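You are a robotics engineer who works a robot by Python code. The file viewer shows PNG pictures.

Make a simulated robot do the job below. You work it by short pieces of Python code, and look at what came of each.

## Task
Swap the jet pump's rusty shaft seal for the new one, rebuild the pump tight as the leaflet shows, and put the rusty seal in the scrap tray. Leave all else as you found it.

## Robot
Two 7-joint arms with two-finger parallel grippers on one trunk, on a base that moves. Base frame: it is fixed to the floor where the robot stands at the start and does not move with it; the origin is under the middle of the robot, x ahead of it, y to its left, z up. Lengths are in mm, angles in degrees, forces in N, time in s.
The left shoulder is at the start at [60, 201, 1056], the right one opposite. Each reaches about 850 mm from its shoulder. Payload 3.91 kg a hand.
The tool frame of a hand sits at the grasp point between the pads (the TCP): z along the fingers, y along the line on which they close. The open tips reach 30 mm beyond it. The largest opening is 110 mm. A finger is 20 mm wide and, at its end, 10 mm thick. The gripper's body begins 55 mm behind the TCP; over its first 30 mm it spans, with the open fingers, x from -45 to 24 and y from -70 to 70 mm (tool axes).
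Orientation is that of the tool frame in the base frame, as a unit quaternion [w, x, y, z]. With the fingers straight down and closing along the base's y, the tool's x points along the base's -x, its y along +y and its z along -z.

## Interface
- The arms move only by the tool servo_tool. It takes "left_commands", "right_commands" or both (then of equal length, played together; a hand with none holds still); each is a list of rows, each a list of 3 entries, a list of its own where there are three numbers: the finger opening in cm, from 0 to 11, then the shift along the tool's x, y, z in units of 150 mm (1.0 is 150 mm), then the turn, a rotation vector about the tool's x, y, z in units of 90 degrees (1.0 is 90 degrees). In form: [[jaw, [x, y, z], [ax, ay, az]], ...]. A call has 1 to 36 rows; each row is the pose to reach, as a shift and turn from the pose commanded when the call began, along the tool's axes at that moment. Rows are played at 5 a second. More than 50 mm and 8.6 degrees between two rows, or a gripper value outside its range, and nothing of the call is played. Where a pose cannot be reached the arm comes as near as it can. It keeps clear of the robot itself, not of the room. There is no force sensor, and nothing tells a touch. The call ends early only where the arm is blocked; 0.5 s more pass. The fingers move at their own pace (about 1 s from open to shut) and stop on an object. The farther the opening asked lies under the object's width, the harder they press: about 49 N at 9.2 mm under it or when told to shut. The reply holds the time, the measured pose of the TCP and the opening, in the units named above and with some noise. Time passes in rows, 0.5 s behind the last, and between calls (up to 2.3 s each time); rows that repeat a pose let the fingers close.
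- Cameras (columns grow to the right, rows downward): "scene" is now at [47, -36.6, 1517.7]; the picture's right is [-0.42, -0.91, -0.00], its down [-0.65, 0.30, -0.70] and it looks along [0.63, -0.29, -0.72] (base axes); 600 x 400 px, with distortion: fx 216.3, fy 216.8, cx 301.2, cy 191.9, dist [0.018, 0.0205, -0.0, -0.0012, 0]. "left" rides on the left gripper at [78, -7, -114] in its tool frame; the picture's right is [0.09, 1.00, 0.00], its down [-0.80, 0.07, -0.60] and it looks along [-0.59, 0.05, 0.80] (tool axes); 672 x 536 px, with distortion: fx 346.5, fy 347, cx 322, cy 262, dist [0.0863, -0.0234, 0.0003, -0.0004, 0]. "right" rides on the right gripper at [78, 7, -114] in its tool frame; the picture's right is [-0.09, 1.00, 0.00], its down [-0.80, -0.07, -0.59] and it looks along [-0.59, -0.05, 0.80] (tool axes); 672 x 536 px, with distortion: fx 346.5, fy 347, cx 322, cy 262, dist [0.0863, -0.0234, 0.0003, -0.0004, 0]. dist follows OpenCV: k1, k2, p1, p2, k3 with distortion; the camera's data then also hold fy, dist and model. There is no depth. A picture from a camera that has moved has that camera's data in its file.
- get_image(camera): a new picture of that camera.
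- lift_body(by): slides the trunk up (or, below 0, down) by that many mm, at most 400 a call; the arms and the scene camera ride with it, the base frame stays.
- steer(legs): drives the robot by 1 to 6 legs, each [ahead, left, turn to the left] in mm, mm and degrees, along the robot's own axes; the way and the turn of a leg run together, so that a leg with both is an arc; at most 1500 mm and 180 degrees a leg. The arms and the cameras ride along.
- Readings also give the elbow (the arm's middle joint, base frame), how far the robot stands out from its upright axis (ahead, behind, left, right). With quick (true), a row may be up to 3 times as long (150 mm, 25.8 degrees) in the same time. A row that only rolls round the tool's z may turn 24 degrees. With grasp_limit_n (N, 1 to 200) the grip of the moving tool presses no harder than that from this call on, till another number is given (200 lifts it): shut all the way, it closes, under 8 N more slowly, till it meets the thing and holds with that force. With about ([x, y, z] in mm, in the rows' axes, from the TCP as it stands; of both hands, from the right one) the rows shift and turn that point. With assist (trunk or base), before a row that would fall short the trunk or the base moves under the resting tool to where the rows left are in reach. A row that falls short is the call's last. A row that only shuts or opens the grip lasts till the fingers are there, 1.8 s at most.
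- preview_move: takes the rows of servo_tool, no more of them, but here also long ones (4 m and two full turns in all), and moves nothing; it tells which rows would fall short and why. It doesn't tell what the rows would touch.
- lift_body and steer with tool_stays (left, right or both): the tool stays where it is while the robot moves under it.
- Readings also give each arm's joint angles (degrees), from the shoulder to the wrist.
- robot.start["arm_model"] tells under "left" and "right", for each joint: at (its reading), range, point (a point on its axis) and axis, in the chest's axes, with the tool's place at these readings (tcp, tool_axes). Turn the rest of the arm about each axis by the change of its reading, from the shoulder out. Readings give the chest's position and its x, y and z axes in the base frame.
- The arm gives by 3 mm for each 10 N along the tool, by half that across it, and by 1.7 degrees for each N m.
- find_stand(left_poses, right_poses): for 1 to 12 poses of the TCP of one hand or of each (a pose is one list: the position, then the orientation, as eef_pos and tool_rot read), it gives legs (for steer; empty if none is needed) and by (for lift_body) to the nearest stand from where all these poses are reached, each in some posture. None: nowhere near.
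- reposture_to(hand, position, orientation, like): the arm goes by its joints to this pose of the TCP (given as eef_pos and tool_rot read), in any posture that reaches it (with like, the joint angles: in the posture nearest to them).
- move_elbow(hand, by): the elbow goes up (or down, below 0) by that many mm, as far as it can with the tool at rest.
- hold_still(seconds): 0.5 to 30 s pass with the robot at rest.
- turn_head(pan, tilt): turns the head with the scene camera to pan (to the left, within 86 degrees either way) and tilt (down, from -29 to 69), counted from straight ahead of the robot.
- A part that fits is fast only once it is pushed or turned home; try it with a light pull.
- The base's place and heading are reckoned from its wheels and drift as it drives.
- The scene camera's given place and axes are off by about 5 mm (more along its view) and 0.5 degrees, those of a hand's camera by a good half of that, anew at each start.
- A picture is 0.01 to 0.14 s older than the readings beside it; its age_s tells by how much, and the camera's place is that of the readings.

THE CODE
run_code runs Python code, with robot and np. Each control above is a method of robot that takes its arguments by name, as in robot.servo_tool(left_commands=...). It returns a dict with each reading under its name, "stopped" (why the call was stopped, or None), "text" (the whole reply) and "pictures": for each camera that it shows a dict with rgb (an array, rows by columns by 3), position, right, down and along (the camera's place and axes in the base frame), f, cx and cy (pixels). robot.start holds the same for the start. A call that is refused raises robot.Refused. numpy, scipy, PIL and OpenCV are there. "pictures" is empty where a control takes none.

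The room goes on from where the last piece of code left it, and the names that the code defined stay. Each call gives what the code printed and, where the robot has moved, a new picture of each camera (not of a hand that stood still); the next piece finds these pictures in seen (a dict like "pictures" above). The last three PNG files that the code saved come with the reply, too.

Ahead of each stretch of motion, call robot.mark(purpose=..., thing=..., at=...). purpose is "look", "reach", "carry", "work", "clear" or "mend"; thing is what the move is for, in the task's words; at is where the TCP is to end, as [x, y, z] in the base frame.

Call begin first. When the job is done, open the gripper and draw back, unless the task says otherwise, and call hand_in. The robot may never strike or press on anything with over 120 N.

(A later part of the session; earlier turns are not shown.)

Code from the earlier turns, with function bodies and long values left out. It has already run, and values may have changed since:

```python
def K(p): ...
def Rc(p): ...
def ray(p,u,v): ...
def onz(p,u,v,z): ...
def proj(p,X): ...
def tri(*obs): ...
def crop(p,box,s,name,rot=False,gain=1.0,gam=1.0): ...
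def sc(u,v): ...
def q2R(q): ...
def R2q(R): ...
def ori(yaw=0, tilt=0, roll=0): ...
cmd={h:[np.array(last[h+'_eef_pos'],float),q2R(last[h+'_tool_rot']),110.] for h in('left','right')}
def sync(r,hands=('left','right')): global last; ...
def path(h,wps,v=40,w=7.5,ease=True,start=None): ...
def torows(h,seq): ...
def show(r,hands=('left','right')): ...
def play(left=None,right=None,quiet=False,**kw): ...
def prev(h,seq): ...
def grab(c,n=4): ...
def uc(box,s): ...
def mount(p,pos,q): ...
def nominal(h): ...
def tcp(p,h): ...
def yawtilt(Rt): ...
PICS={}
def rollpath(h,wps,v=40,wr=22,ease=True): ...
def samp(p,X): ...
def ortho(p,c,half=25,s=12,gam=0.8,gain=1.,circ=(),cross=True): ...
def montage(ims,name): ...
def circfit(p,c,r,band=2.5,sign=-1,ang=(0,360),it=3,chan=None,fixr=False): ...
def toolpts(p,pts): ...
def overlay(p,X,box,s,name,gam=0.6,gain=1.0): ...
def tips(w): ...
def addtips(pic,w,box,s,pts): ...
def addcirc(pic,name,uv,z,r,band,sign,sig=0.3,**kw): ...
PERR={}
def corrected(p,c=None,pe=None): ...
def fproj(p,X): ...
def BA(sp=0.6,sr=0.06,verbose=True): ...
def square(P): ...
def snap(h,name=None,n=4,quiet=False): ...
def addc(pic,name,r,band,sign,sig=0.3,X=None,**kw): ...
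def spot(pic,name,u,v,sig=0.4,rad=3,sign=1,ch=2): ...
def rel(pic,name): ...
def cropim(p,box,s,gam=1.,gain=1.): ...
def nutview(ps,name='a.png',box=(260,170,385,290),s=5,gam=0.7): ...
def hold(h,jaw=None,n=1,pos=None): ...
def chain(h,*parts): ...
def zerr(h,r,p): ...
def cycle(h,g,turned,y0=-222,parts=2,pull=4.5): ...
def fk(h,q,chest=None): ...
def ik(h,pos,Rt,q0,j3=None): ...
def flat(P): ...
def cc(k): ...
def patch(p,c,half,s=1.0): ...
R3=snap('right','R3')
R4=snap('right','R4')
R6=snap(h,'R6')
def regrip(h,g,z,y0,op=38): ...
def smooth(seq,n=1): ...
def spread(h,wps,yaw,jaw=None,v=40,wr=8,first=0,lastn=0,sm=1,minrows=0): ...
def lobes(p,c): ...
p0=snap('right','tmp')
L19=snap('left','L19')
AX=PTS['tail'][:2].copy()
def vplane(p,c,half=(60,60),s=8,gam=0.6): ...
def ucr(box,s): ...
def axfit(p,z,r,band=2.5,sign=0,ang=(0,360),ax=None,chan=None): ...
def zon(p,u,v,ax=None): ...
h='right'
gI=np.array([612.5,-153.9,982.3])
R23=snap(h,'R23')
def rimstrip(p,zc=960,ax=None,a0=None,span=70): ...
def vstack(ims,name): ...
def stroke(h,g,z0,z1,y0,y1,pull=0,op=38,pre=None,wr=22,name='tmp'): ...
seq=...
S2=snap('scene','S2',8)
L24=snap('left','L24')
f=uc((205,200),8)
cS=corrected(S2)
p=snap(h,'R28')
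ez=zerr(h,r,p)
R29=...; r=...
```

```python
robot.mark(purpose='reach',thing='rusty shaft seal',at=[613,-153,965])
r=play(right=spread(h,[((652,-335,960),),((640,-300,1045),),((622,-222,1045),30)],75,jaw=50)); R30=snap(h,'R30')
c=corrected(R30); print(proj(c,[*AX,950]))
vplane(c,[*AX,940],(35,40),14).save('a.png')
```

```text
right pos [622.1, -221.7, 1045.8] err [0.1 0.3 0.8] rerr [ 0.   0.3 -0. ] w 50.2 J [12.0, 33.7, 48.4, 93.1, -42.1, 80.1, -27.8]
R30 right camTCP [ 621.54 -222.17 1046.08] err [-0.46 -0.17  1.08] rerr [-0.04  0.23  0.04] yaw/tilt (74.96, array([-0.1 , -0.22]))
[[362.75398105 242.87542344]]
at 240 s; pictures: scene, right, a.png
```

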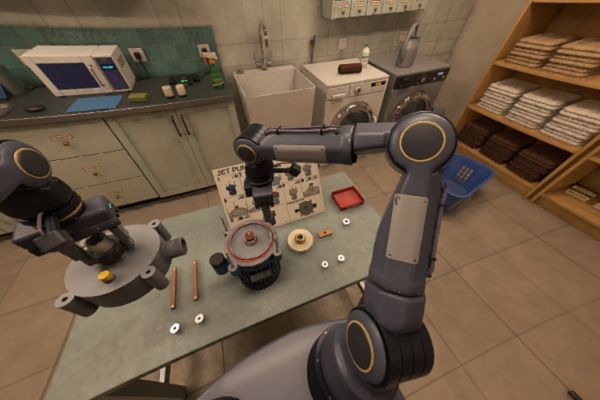

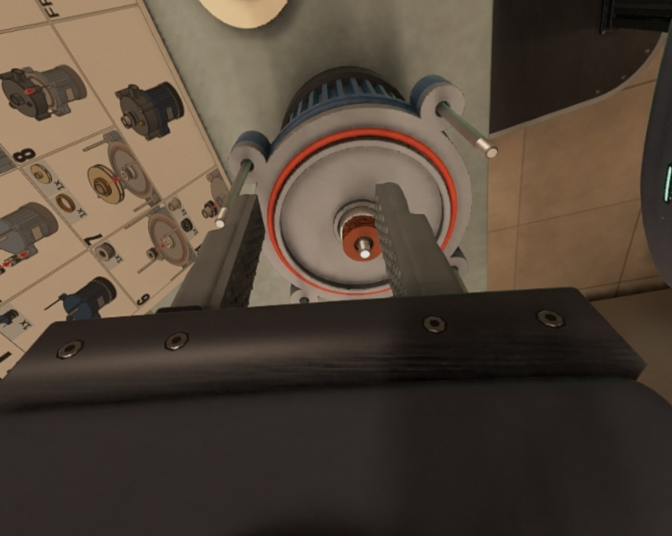

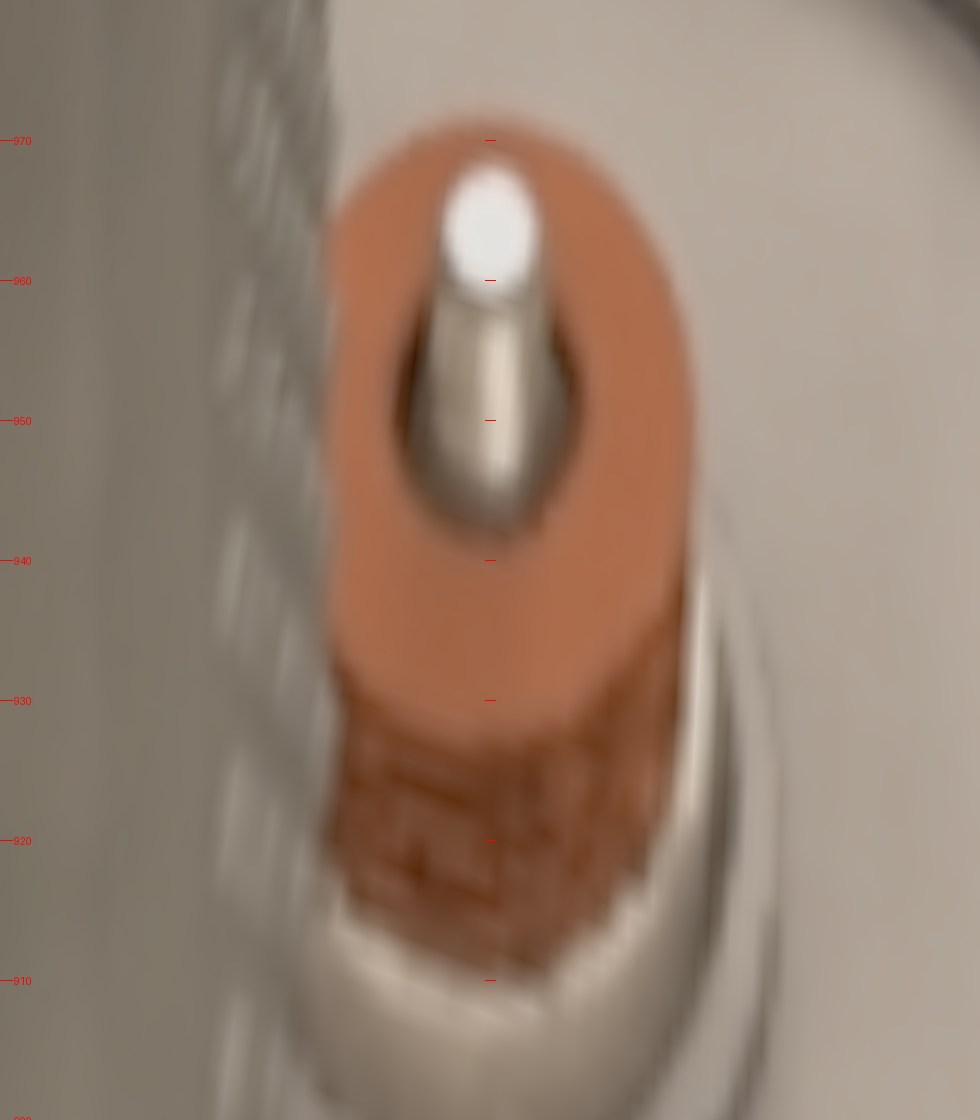

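```python
ims=[ortho(cc('R3') if 'R3' in PERR else corrected(R3),[760,-650,735],130,2.4),ortho(corrected(R6),[760,-650,735],130,2.4),ortho(corrected(S2),[760,-650,735],130,2.4)]
montage(ims,'a.png')
print('new seal',tri((cc('R4'),539,212),(cc('R11'),574,198),(corrected(S2),346.3,221)))
montage([cropim(R4,(515,190,560,235),12,0.7),cropim(p0,(585,160,630,205),12,0.7),cropim(L19,(0,85,45,130),12,0.7)],'b.png')
r=play(right=spread(h,[((614,-160,1040),25),((613.0,-153.6,1000),18)],30,jaw=46)); R31=snap(h,'R31')
c=corrected(R31)
print('shaft',circfit(c,[*AX,964],3.1,1.5,-1),'seal',circfit(c,[*AX,950],14.3,1.5,-1,chan=(2,-1,-1),ang=(-90,150)),circfit(c,[*AX,950],6.5,1.5,1,chan=(2,-1,-1)))
```

```text
new seal (array([ 652.6, -568.5,  727.9]), [0.6, 0.4, 0.2])
right pos [612.2, -153.0, 999.7] err [-0.8  0.6 -0.3] rerr [-0.1  0.3  0.1] w 46.0 J [-2.3, 39.1, 37.0, 94.5, -41.0, 71.8, 24.8]
R31 right camTCP [ 611.83 -152.23 1000.59] err [-1.17  1.37  0.59] rerr [-0.11  0.44  0.05] yaw/tilt (29.95, array([-0.43, -0.13]))
shaft (array([ 613.33066078, -152.05610295,  964.        ]), np.float64(3.0729464881691353), 0.003165642773172328) seal (array([ 613.61445149, -151.32933426,  950.        ]), np.float64(15.073430737135219), 0.08216500656851977) (array([ 613.84695407, -151.23149745,  950.        ]), np.float64(7.140868285852654), 0.10740561189376763)
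at 243 s; pictures: scene, right, a.png, b.png
```

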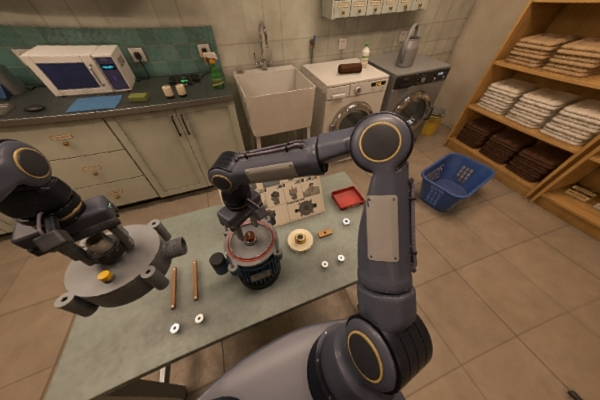

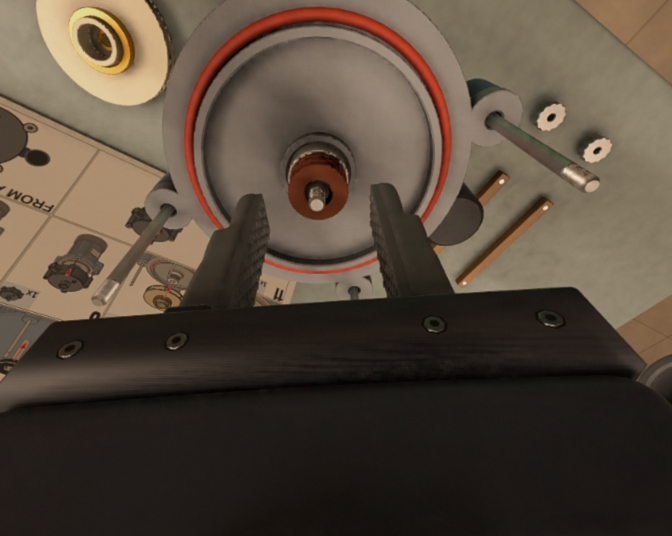

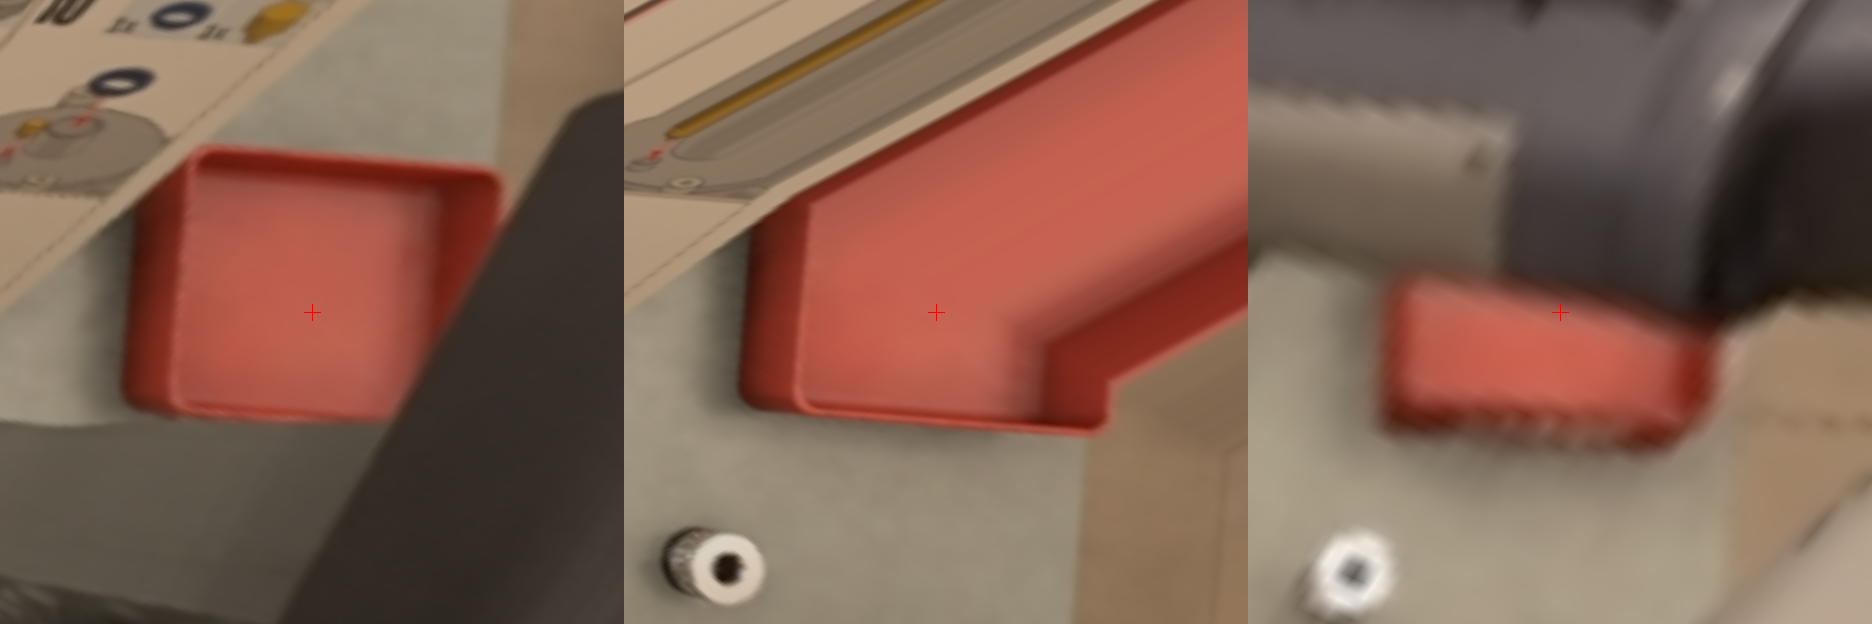

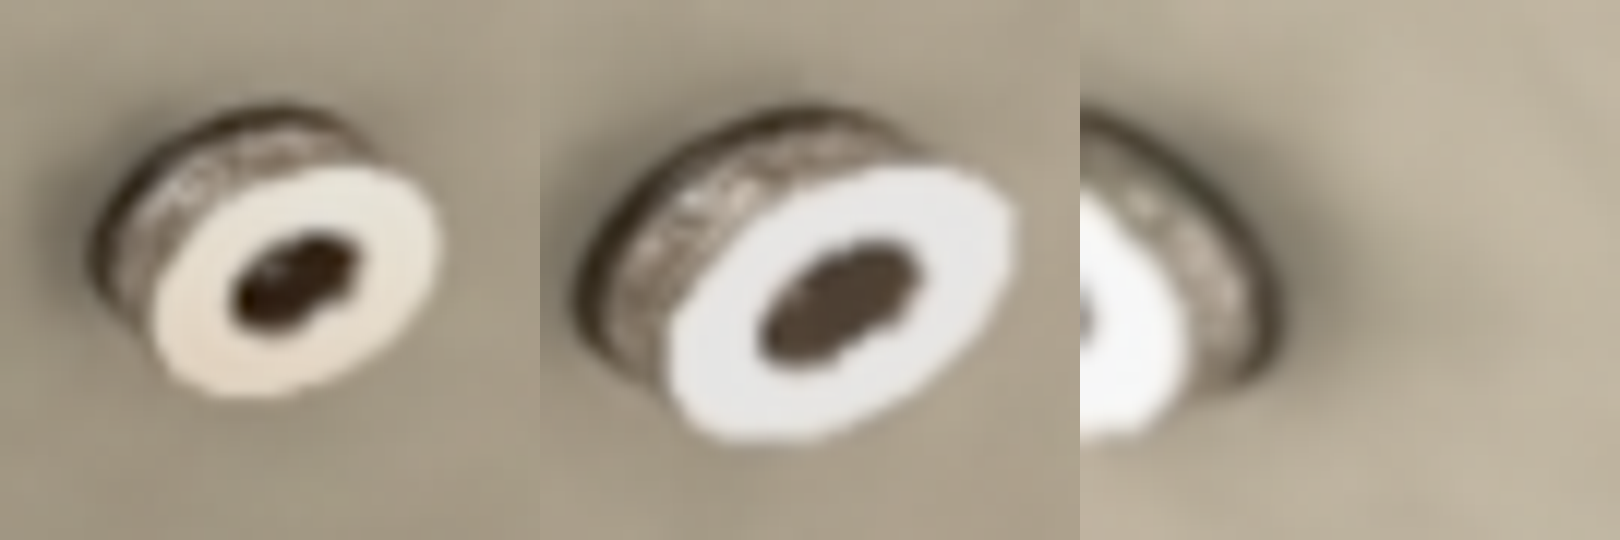

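```python
SHAFT=dict(cmd=cmd['right'][0]+np.array([613.33,-152.06,964])-R31['tcp']); print(SHAFT)
gS=SHAFT['cmd']+[0,0,7.0]
r=play(right=chain(h,lambda:rollpath(h,[(gS,None,42,10)],ease=False),lambda:hold(h,0))); R32=snap(h,'R32')
robot.mark(purpose='work',thing='rusty shaft seal',at=(gS+[0,0,8]).tolist())
r=play(right=rollpath(h,[(gS+[0,0,7],None,None,3.5)],ease=False)); R33=snap(h,'R33')
nutview([R32,R33],box=(250,130,390,280))
```

```text
{'cmd': array([ 614.5015239 , -153.43444807,  963.40681652])}
right pos [614.3, -153.0, 969.9] err [-0.2  0.4 -0.5] rerr [0.1 0.  0.1] w 28.6 J [-2.2, 41.5, 35.0, 96.6, -43.3, 67.4, 26.2]
R32 right camTCP [ 613.07 -153.95  969.98] err [-1.44 -0.51 -0.43] rerr [-0.    0.16  0.15] yaw/tilt (29.85, array([-0.14, -0.08]))
right pos [614.8, -153.7, 976.1] err [ 0.3 -0.3 -1.3] rerr [0.1 0.  0.1] w 28.6 J [-2.2, 40.8, 35.3, 96.2, -42.6, 68.1, 25.7]
R33 right camTCP [ 614.2  -153.68  976.57] err [-0.3  -0.25 -0.84] rerr [-0.07  0.02  0.06] yaw/tilt (29.94, array([-0.05,  0.05]))
at 245 s; pictures: scene, right, a.png
```

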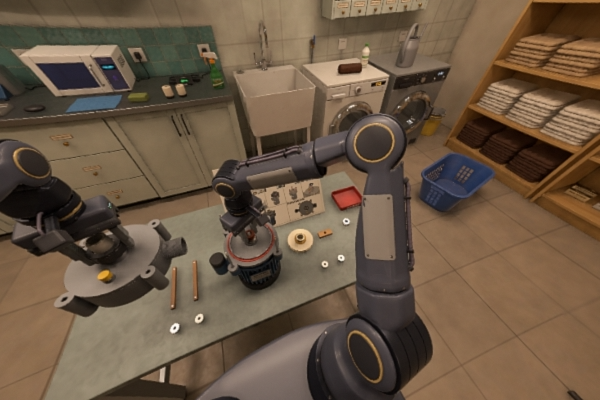

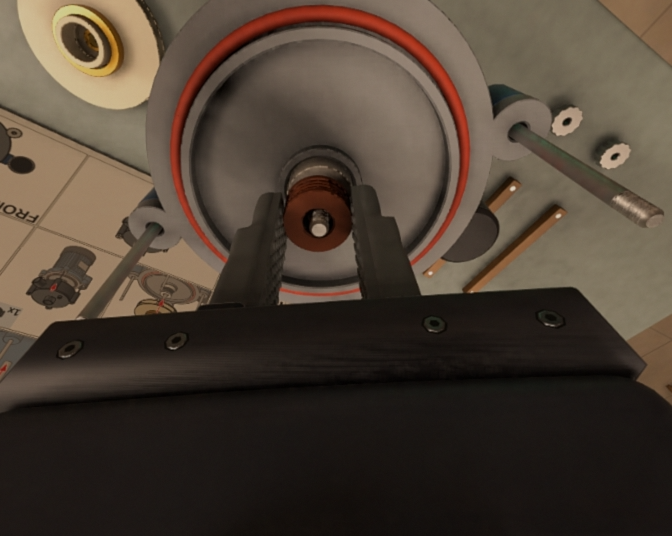

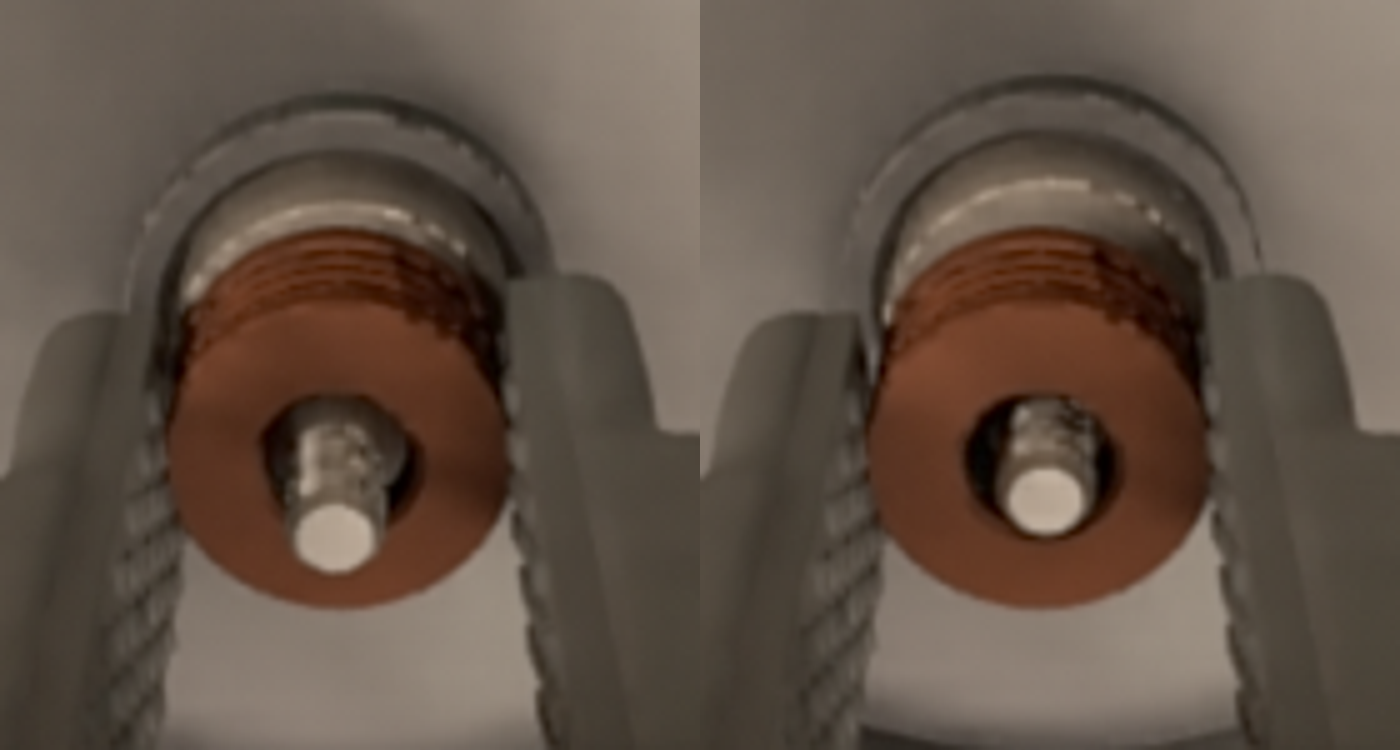

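```python
robot.mark(purpose='carry',thing='rusty shaft seal',at=[750,-640,760])
seq=spread(h,[(gS+[0,0,40],12),(gS+[0,-15,85],25),((640,-300,1050),),((690,-560,900),),((750,-640,830),),((750,-640,795),20)],0,first=3,lastn=1)
prev(h,seq)
r=play(right=seq); R34=snap(h,'R34')
```

```text
every row is in reach
right pos [749.8, -639.6, 795.0] err [-0.2  0.4  0. ] rerr [ 0.   0.  -0.2] w 28.6 J [38.2, 67.7, 21.3, 37.0, -39.3, 69.6, -20.3]
R34 right camTCP [ 749.26 -639.91  795.48] err [-0.74  0.09  0.48] rerr [-0.12  0.07 -0.06] yaw/tilt (0.06, array([-0.07,  0.12]))
at 251 s; pictures: scene, right
```

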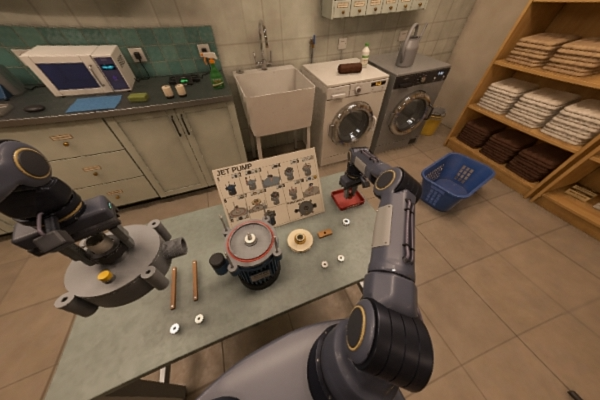

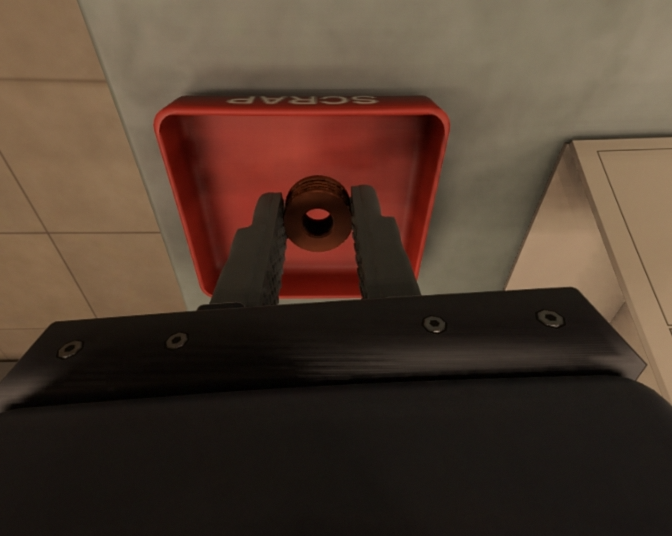

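```python
r=play(right=rollpath(h,[((754,-642,766),None,None,15),((754,-642,757.5),None,None,5)],ease=False),quiet=True); p=snap(h,'R35'); ez=zerr(h,r,p); print(r['right_eef_pos'],ez)
if ez<0.8:
    r=play(right=rollpath(h,[((754,-642,755),None,None,5)],ease=False),quiet=True); p=snap(h,'R35'); ez=zerr(h,r,p); print(r['right_eef_pos'],ez)
zc=cmd[h][0][2]+max(ez,0)
robot.mark(purpose='clear',thing='rusty shaft seal',at=[754,-642,800])
r=play(right=chain(h,lambda:hold(h,pos=(754,-642,zc)),lambda:hold(h,46),lambda:rollpath(h,[((752,-640,805),None,None,20)],ease=False)),quiet=True); R36=snap(h,'R36')
robot.mark(purpose='reach',thing='new shaft seal',at=[651,-564,757])
r=play(right=spread(h,[((700,-600,812),30),((651,-564,792),25)],25)); R37=snap(h,'R37')
montage([cropim(R36,(140,60,480,320),2.5,0.7),cropim(R37,(260,130,390,260),5,0.7)],'a.png')
```

```text
R35 right camTCP [ 752.49 -641.89  756.  ] err [-1.51  0.11 -1.5 ] rerr [-0.16  0.06 -0.09] yaw/tilt (0.09, array([-0.06,  0.16]))
[753.5, -641.3, 757.3] -0.6349055814347366
R35 right camTCP [ 753.45 -642.32  756.01] err [-0.55 -0.32  1.01] rerr [-0.13 -0.02 -0.11] yaw/tilt (0.11, array([0.02, 0.13]))
[753.4, -641.5, 755.0] 0.33731727662154753
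R36 right camTCP [ 754.   -641.32  805.32] err [ 2.   -1.32  0.32] rerr [ 0.01  0.06 -0.17] yaw/tilt (0.17, array([-0.06, -0.01]))
right pos [651.4, -563.4, 791.2] err [ 0.4  0.6 -0.8] rerr [-0.   0.2  0. ] w 45.8 J [45.8, 50.3, 24.4, 81.0, -48.4, 51.0, -25.0]
R37 right camTCP [ 650.49 -563.34  792.35] err [-0.51  0.66  0.35] rerr [-0.11  0.1   0.18] yaw/tilt (24.82, array([-0.14,  0.06]))
at 256 s; pictures: scene, right, a.png
```

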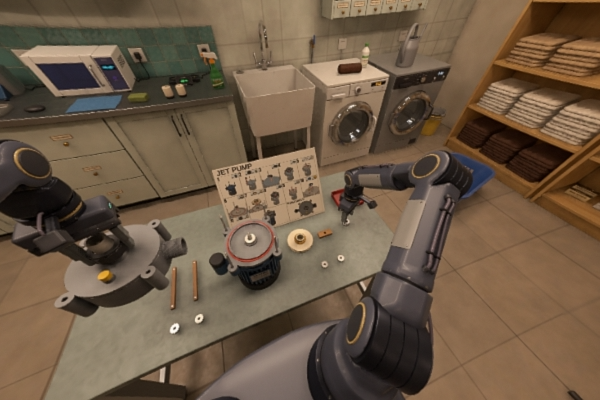

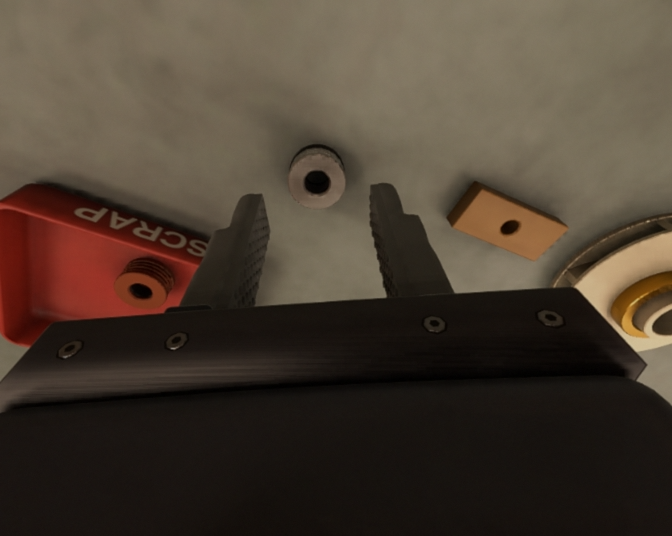

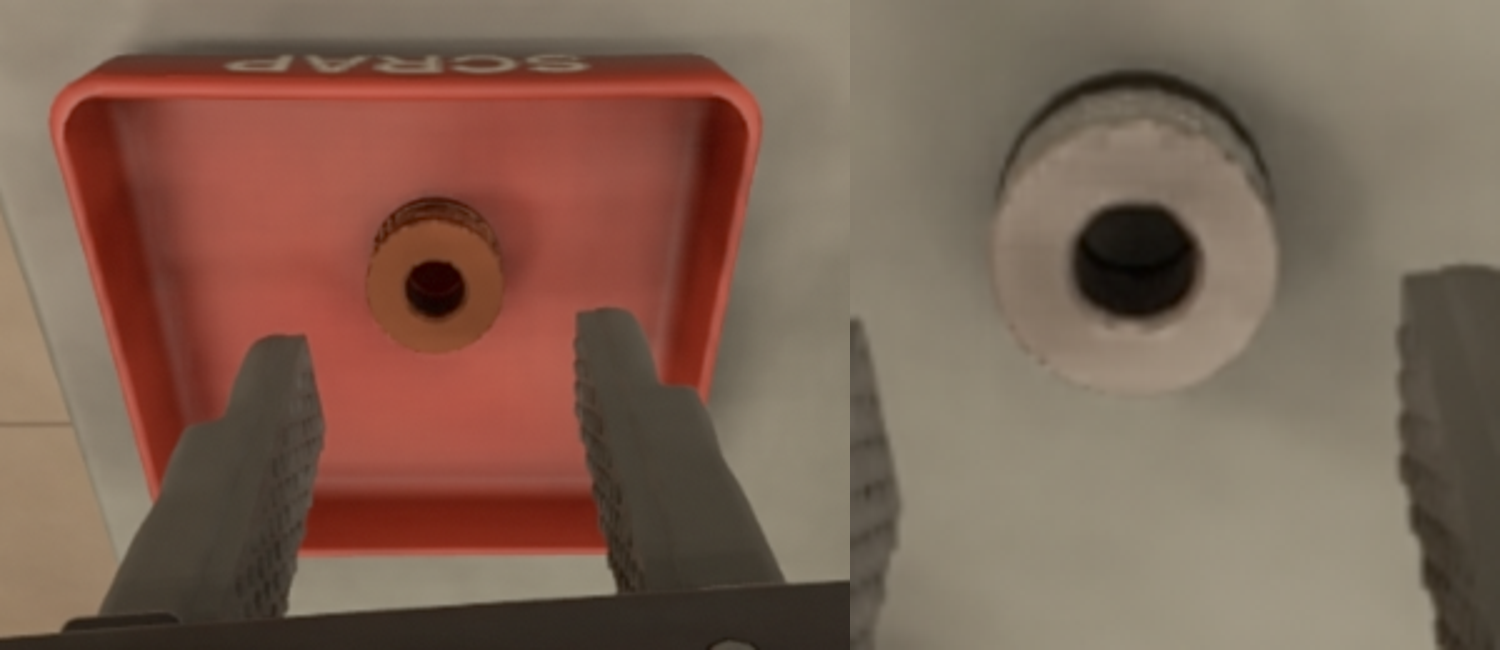

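```python
def scalefit(p,uv,z,r_true,band=1.5,sign=-1,**kw):
    c0=onz(p,*uv,z); c_,r_,e=circfit(p,c0,r_true,band,sign,**kw); o=p['position']; return o+(c_-o)*r_true/r_, c_, r_, e
c=corrected(R37); print(scalefit(c,(317,181),735,15.0,2,0,ang=(-80,130)), circfit(c,onz(c,317,181,735),6.7,1.5,1))
c2=corrected(R33); print('old in hand',scalefit(c2,(318,222),957,15.0,2,0,chan=(2,-1,-1))[0]-R33['tcp'])
c2=corrected(R36); print('old in tray',scalefit(c2,(314,175),738,15.0,2,0))
X=circfit(c,onz(c,317,181,735),6.7,1.5,1)[0]; uv=proj(c,X)[0]
print(tri((c,*uv),(cc('R4'),539,212)))
ortho(c,X,22,14,circ=[6.7,15]).save('a.png')
```

```text
(array([ 652.60263587, -563.20409198,  729.92540733]), array([ 650.48957281, -563.9129382 ,  735.        ]), np.float64(14.560994681763264), 0.10034663757711826) (array([ 650.04380871, -563.99074655,  735.        ]), np.float64(6.538746718852019), 0.09814677117437309)
old in hand [  1.45750812   0.61293907 -19.90349494]
old in tray (array([ 754.54839252, -643.87156176,  736.90275657]), array([ 754.09331173, -643.80958422,  738.        ]), np.float64(14.908212588511125), 0.102070908796418)
(array([ 652.4, -564. ,  731.5]), [1.0, 1.0])
at 256 s; pictures: a.png
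```

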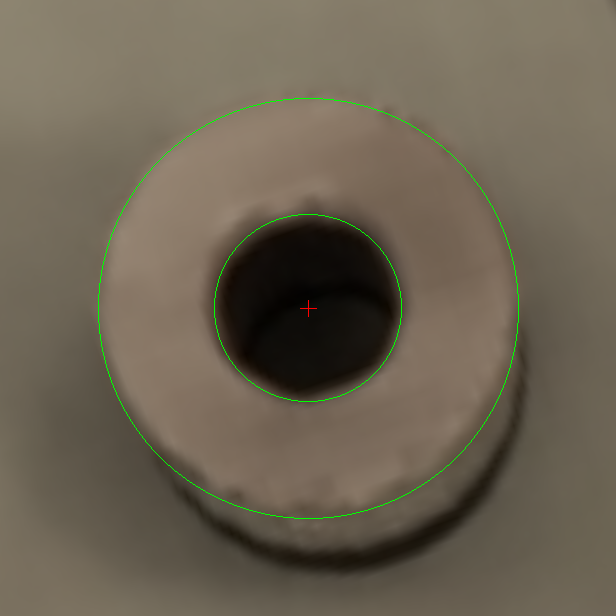

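```python
X=onz(c,*uv,734); d=X-R37['tcp']; print(d)
gN=cmd[h][0]+d+[0,0,19.5]
r=play(right=chain(h,lambda:rollpath(h,[(gN,None,42,12)],ease=False),lambda:hold(h,0))); R38=snap(h,'R38')
robot.mark(purpose='carry',thing='new shaft seal',at=gS.tolist())
seq=spread(h,[(gN+[0,5,60],25),((645,-470,900),),((630,-310,1048),),(gS+[0,-12,82],30),(gS+[0,0,65],20),(gS+[0,0,42],15)],30,first=1,lastn=2)
r=play(right=seq); R39=snap(h,'R39')
nutview([R33,R38,R39],box=(255,130,380,280))
```

```text
[-3.28736275e-02 -5.14983655e-01 -5.83518768e+01]
right pos [650.7, -563.1, 753.7] err [-0.3  1.4  0.6] rerr [0.  0.4 0. ] w 27.3 J [45.5, 54.8, 22.0, 79.4, -50.1, 47.3, -24.3]
R38 right camTCP [ 650.83 -564.28  753.69] err [-0.14  0.23  0.55] rerr [0.06 0.16 0.18] yaw/tilt (24.82, array([-0.12, -0.12]))
right pos [614.2, -155.0, 1013.2] err [-0.3 -1.6  0.8] rerr [ 0.   0.  -0.1] w 27.3 J [-2.6, 38.0, 37.1, 93.2, -39.9, 73.3, 23.5]
R39 right camTCP [ 613.87 -154.49 1014.45] err [-0.63 -1.05  2.05] rerr [-0.08  0.1  -0.07] yaw/tilt (30.07, array([-0.13,  0.02]))
at 263 s; pictures: scene, right, a.png
```

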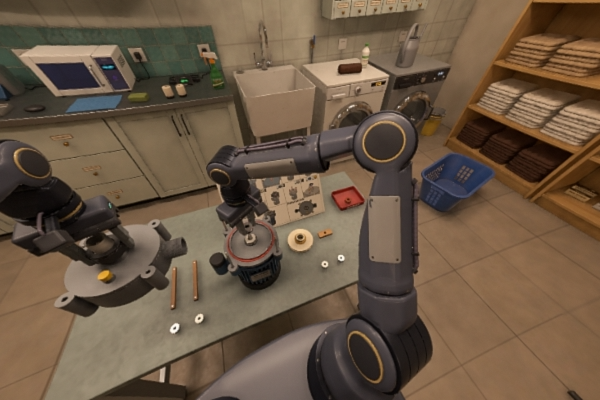

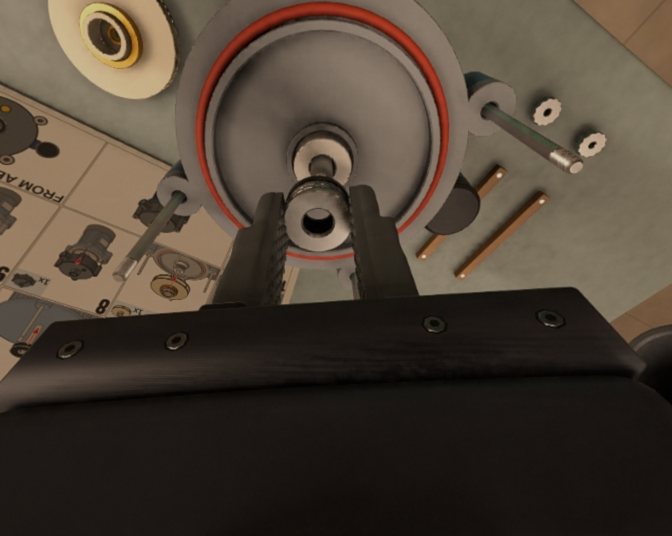

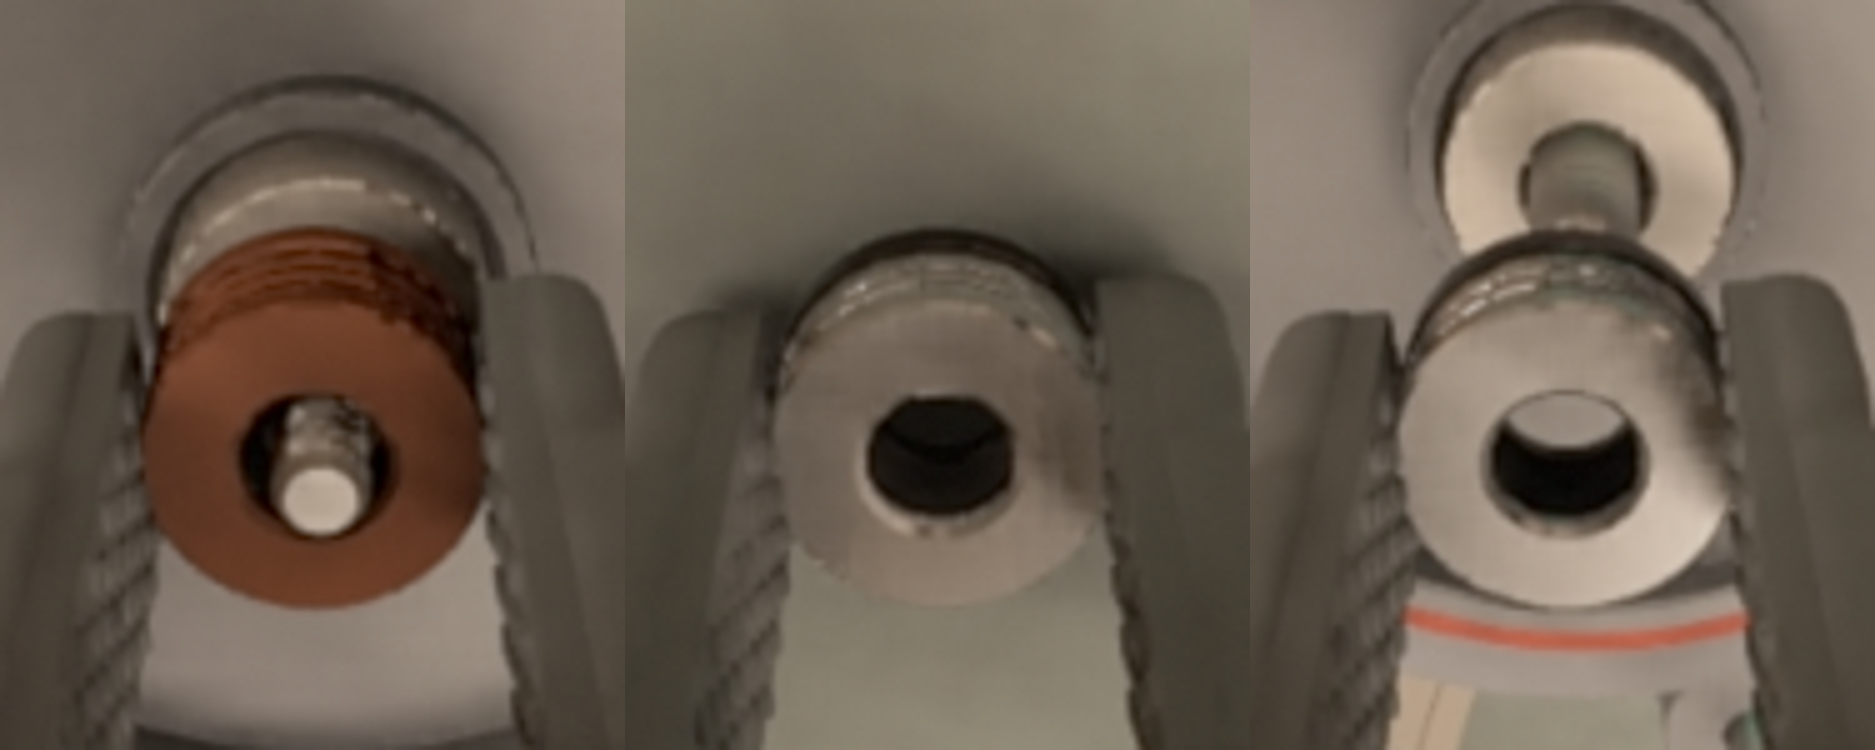

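```python
def oring(p,z=922.,guess=None):
    c=corrected(p); g0=[*AX,z] if guess is None else guess
    yaw=yawtilt(p['Rt'])[0]
    a=circfit(c,g0,73.3,3,-1,chan=(2,-1,-1),ang=(yaw+85,yaw+275))
    return a
for nm in('R19','R23','R26','R31','R32','R33','R39'):
    p=PICS[nm]; a=oring(p); print(nm,(a[0]-p['tcp']).round(2),round(a[1],2),round(a[2],2),'tilt',yawtilt(p['Rt'])[1],'cmd',p['cmd'][0].round(1),'axis in cmd',(p['cmd'][0]+a[0]-p['tcp']).round(1))
c=corrected(R39)
a=circfit(c,[*AX,935],15.5,2.5,-1,ang=(100,320)); print('seat',a,a[0]-R39['tcp'])
a=circfit(c,R39['tcp']-[0,0,19.5],6.7,1.5,1); print('seal hole',a,a[0]-R39['tcp'])
c=corrected(R33);a=circfit(c,R33['tcp']-[0,0,19.5],6.7,1.5,1,chan=(2,-1,-1)); print('old hole',a,a[0]-R33['tcp'])
```

```text
R19 [  -0.46    0.45 -125.96] 72.18 0.03 tilt [0.07 0.18] cmd [ 613.2 -153.1 1048. ] axis in cmd [ 612.7 -152.7  922. ]
R23 [ -1.28  -0.76 -60.56] 73.11 0.03 tilt [-0.02 -0.04] cmd [ 612.5 -153.9  982.3] axis in cmd [ 611.2 -154.7  921.7]
R26 [  -0.72   -1.64 -101.22] 73.03 0.03 tilt [-0.06 -0.07] cmd [ 612.5 -153.9 1022.3] axis in cmd [ 611.8 -155.5  921.1]
R31 [  2.14   1.11 -78.59] 73.04 0.04 tilt [-0.43 -0.13] cmd [ 613.  -153.6 1000. ] axis in cmd [ 615.1 -152.5  921.4]
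R32 [  1.15   0.9  -47.98] 73.23 0.03 tilt [-0.14 -0.08] cmd [ 614.5 -153.4  970.4] axis in cmd [ 615.6 -152.5  922.4]
R33 [  1.24   1.97 -54.57] 73.15 0.03 tilt [-0.05  0.05] cmd [ 614.5 -153.4  977.4] axis in cmd [ 615.7 -151.5  922.8]
R39 [-1.000e-02  2.800e+00 -9.245e+01] 72.93 0.03 tilt [-0.13  0.02] cmd [ 614.5 -153.4 1012.4] axis in cmd [ 614.5 -150.6  920. ]
seat (array([ 613.13349037, -152.11648614,  935.        ]), np.float64(16.206575092086997), 0.08477511658023751) [ -0.73795215   2.37169909 -79.45354771]
seal hole (array([ 614.60554189, -153.67827997,  994.95354771]), np.float64(7.034120324025667), 0.24233372185655355) [  0.73409937   0.80990526 -19.5       ]
old hole (array([ 615.5809243 , -152.71371988,  957.06665223]), np.float64(6.988585950574173), 0.3450283562878851) [  1.3835621   0.9675599 -19.5      ]
at 263 s; pictures: none, as the robot has not moved
```

```python
gS2=gS+[-1.0,1.7,0]
r=play(right=rollpath(h,[(gS2+[0,0,32],None,None,6),(gS2+[0,0,17],None,None,5)],ease=False)); R40=snap(h,'R40')
a=oring(R40); print((a[0]-R40['tcp']).round(2),a[1])
nutview([R33,R40],box=(255,130,380,280),s=6)
```

```text
right pos [614.3, -150.6, 986.3] err [ 0.8  1.1 -1.1] rerr [ 0.   0.  -0.1] w 27.3 J [-2.8, 40.2, 35.4, 95.3, -41.7, 69.5, 25.1]
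R40 right camTCP [ 612.56 -152.6   986.25] err [-0.94 -0.87 -1.16] rerr [ 0.04  0.12 -0.07] yaw/tilt (30.07, array([-0.08, -0.09]))
[ 3.900e-01 -5.000e-02 -6.425e+01] 72.84546128646618
at 264 s; pictures: scene, right, a.png
```

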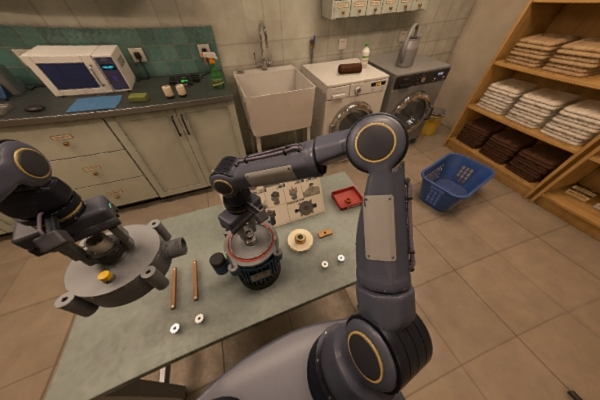

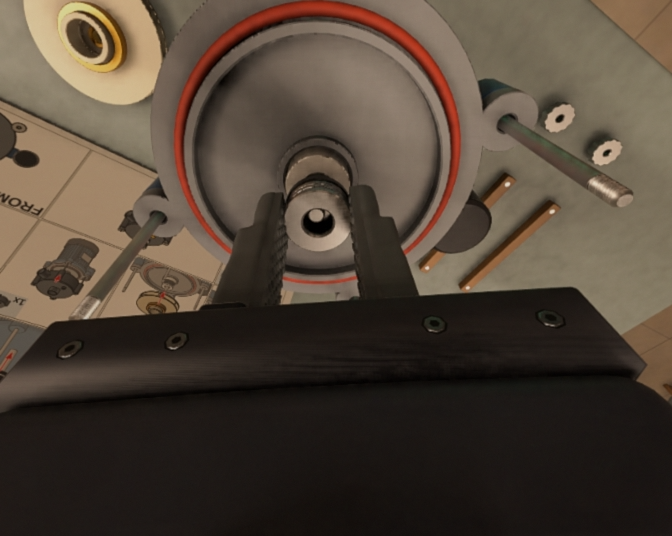

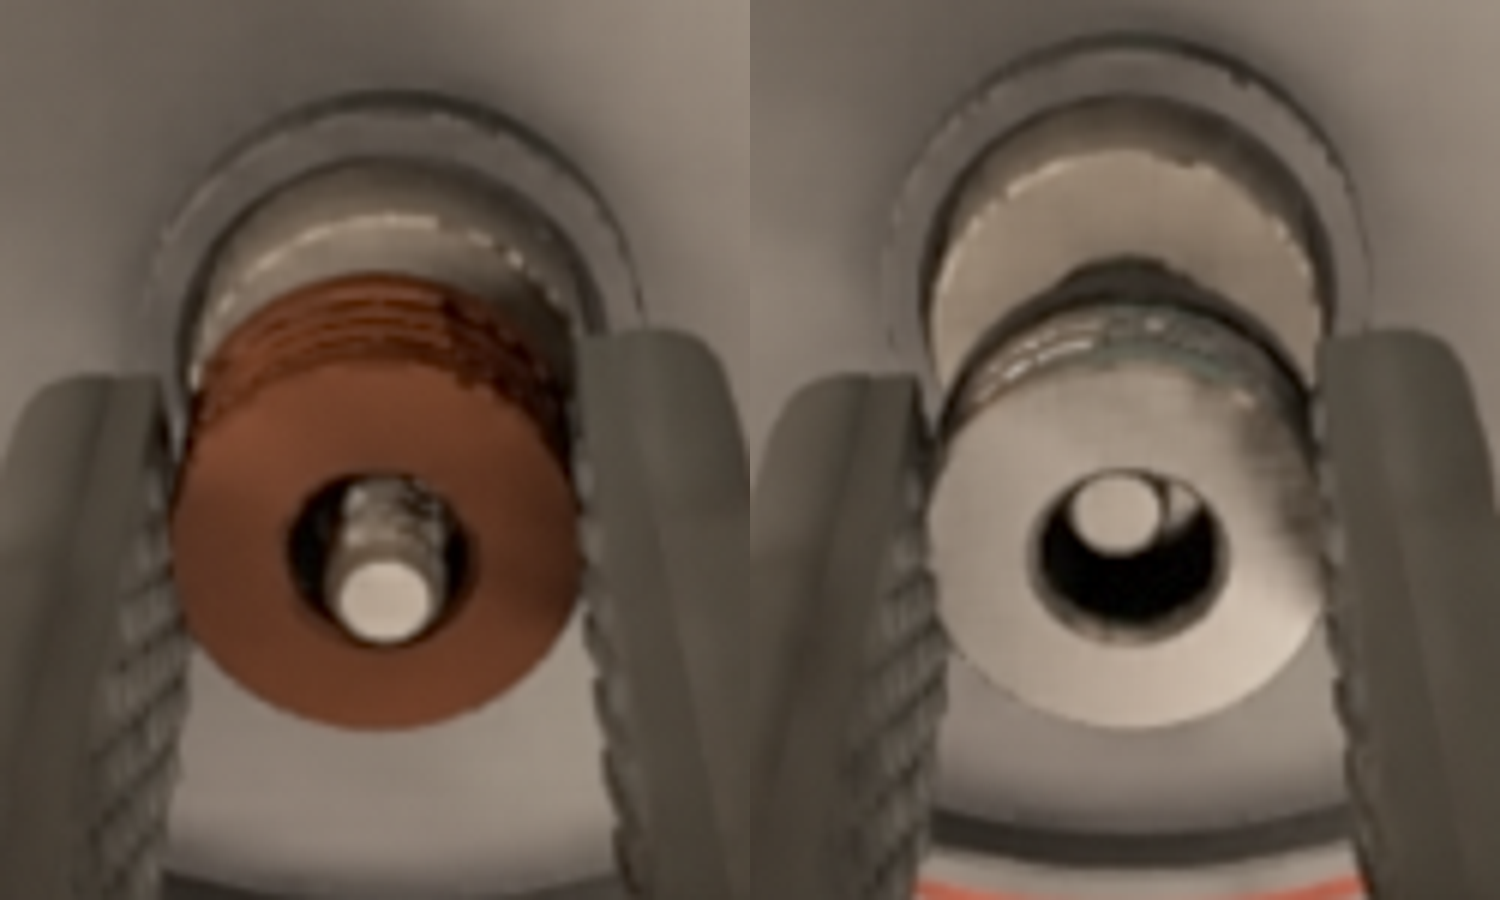

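```python
gS2=gS2+[0,-0.8,0]
r=play(right=rollpath(h,[(gS2+[0,0,-3.5],None,None,4)],ease=False)); R41=snap(h,'R41')
a=oring(R41); print((a[0]-R41['tcp']).round(2),a[1])
nutview([R32,R41],box=(255,130,380,280),s=6)
```

```text
right pos [614.6, -153.3, 971.8] err [ 1.1 -0.8  4.9] rerr [ 0.1 -0.1 -0.3] w 27.3 J [-1.9, 41.5, 35.5, 96.6, -43.6, 67.6, 26.2]
R41 right camTCP [ 613.26 -154.58  971.22] err [-0.24 -2.04  4.31] rerr [ 0.1   0.07 -0.14] yaw/tilt (30.14, array([-0.01, -0.12]))
[  1.7    1.4  -49.22] 73.07002456416342
at 266 s; pictures: scene, right, a.png
```

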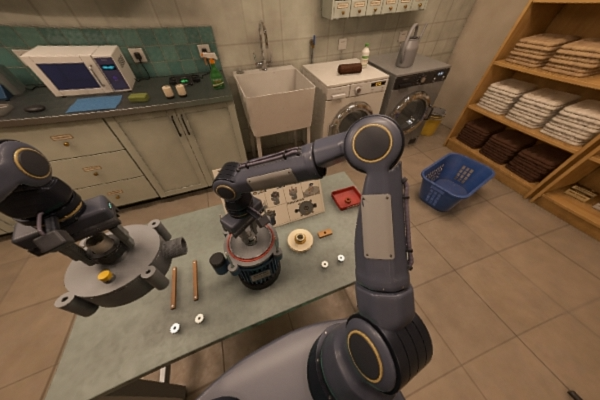

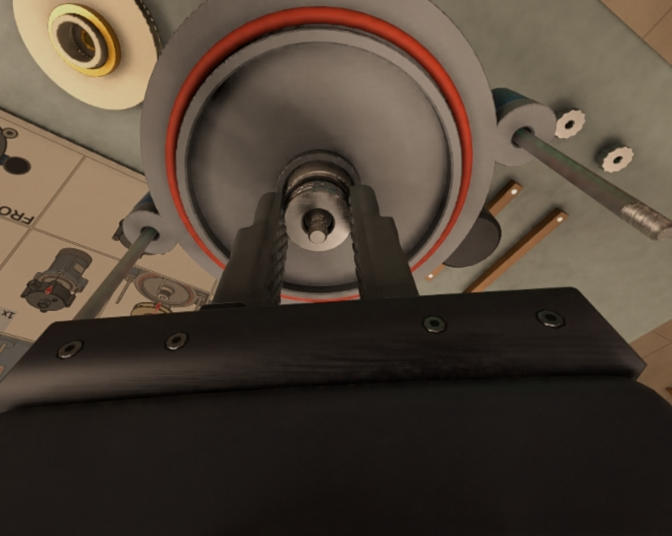

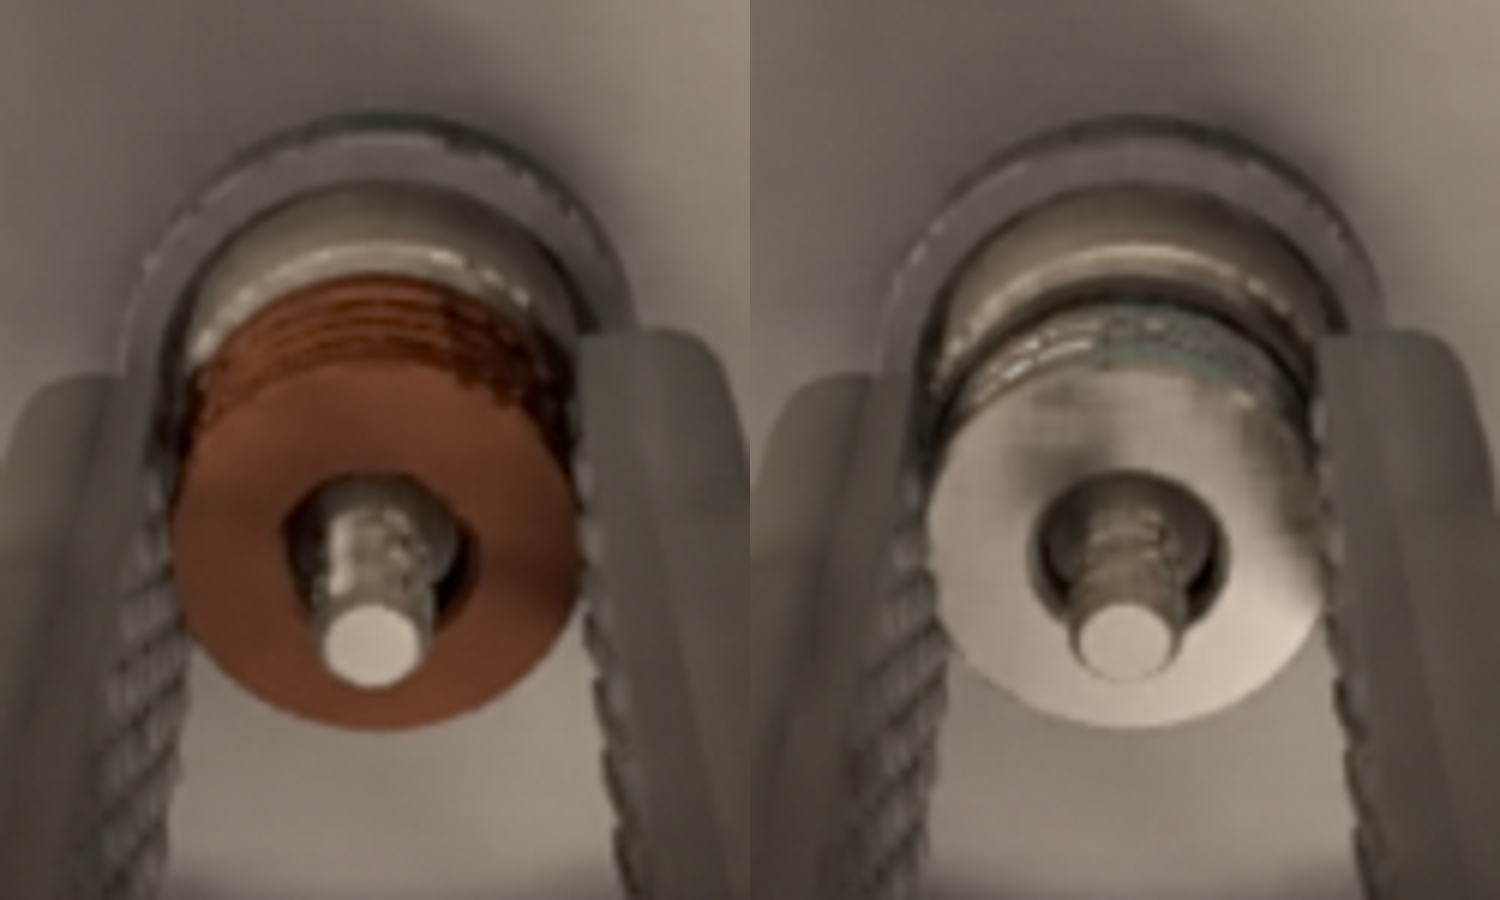

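```python
robot.mark(purpose='clear',thing='new shaft seal',at=[614,-153,1000])
r=play(right=chain(h,lambda:hold(h,pos=gS2+[0,0,0]),lambda:hold(h,46),lambda:rollpath(h,[(gS2+[0,0,30],None,None,15)],ease=False)),quiet=True); R42=snap(h,'R42')
robot.mark(purpose='reach',thing='impeller',at=[655,-340,750])
r=play(right=spread(h,[(gS2+[0,-15,80],30),((640,-290,1048),),((655,-338,960),),((655,-340,830),),((655,-340,800),25)],100,jaw=110,first=1)); R43=snap(h,'R43')
nutview([R31,R42],box=(255,120,380,250),s=6)
def discfit(p,z):
    c=corrected(p); yaw=yawtilt(p['Rt'])[0]; g0=np.array([*p['tcp'][:2],z])
    a=circfit(c,g0+[0,0,18.7],12.9,2.5,1); b=circfit(c,a[0],16.9,1.2,0,ang=(yaw-80,yaw+80))
    return a[0]-p['tcp'],a[1],a[2],b[0]-p['tcp'],b[1]
print('R43',discfit(R43,736.3));print('R29',discfit(R29,736.3));print('R28',discfit(PICS['R28'],736.3));print('R23',discfit(R23,969));print('Ifree',discfit(PICS['Ifree'],PICS['Ifree']['tcp'][2]-13.8))
```

```text
R42 right camTCP [ 614.33 -153.48 1000.87] err [ 0.83 -0.94  0.46] rerr [ 0.14  0.11 -0.14] yaw/tilt (30.14, array([-0.02, -0.18]))
right pos [653.7, -342.4, 799.8] err [-1.3 -2.4 -0.2] rerr [-0.1 -0.2 -0.1] w 110.1 J [30.1, 54.6, 34.4, 97.4, -65.4, 53.4, -58.7]
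R43 right camTCP [ 654.77 -344.43  800.71] err [-0.23 -4.43  0.71] rerr [-0.16 -0.32  0.01] yaw/tilt (99.99, array([-0.21,  0.28]))
R43 (array([  0.40410738,   1.55052452, -45.71266415]), np.float64(12.936764984491425), 0.078852145395083, array([  0.56028724,   1.42218155, -45.71266415]), np.float64(16.825035568124527))
R29 (array([ -0.49359567,  -0.40116217, -69.27069578]), np.float64(12.872798008338991), 0.10206459130426904, array([ -0.13533438,  -0.77705652, -69.27069578]), np.float64(16.75367890032832))
R28 (array([ 0.07920564, -0.10558678,  5.10873931]), np.float64(12.963237730760836), 0.10729045476723265, array([-0.2782495 ,  0.77134657,  5.10873931]), np.float64(16.494318645330143))
R23 (array([-0.2187942 , -0.37123155,  5.14071337]), np.float64(13.044397153576456), 0.12004069125006023, array([-0.11441636, -0.14185955,  5.14071337]), np.float64(17.11826214284222))
Ifree (array([ 0.10519383, -0.14449727,  4.9       ]), np.float64(12.99323637194294), 0.0749561622509125, array([0.14075932, 0.07140631, 4.9       ]), np.float64(17.02149975704055))
at 271 s; pictures: scene, right, a.png
```

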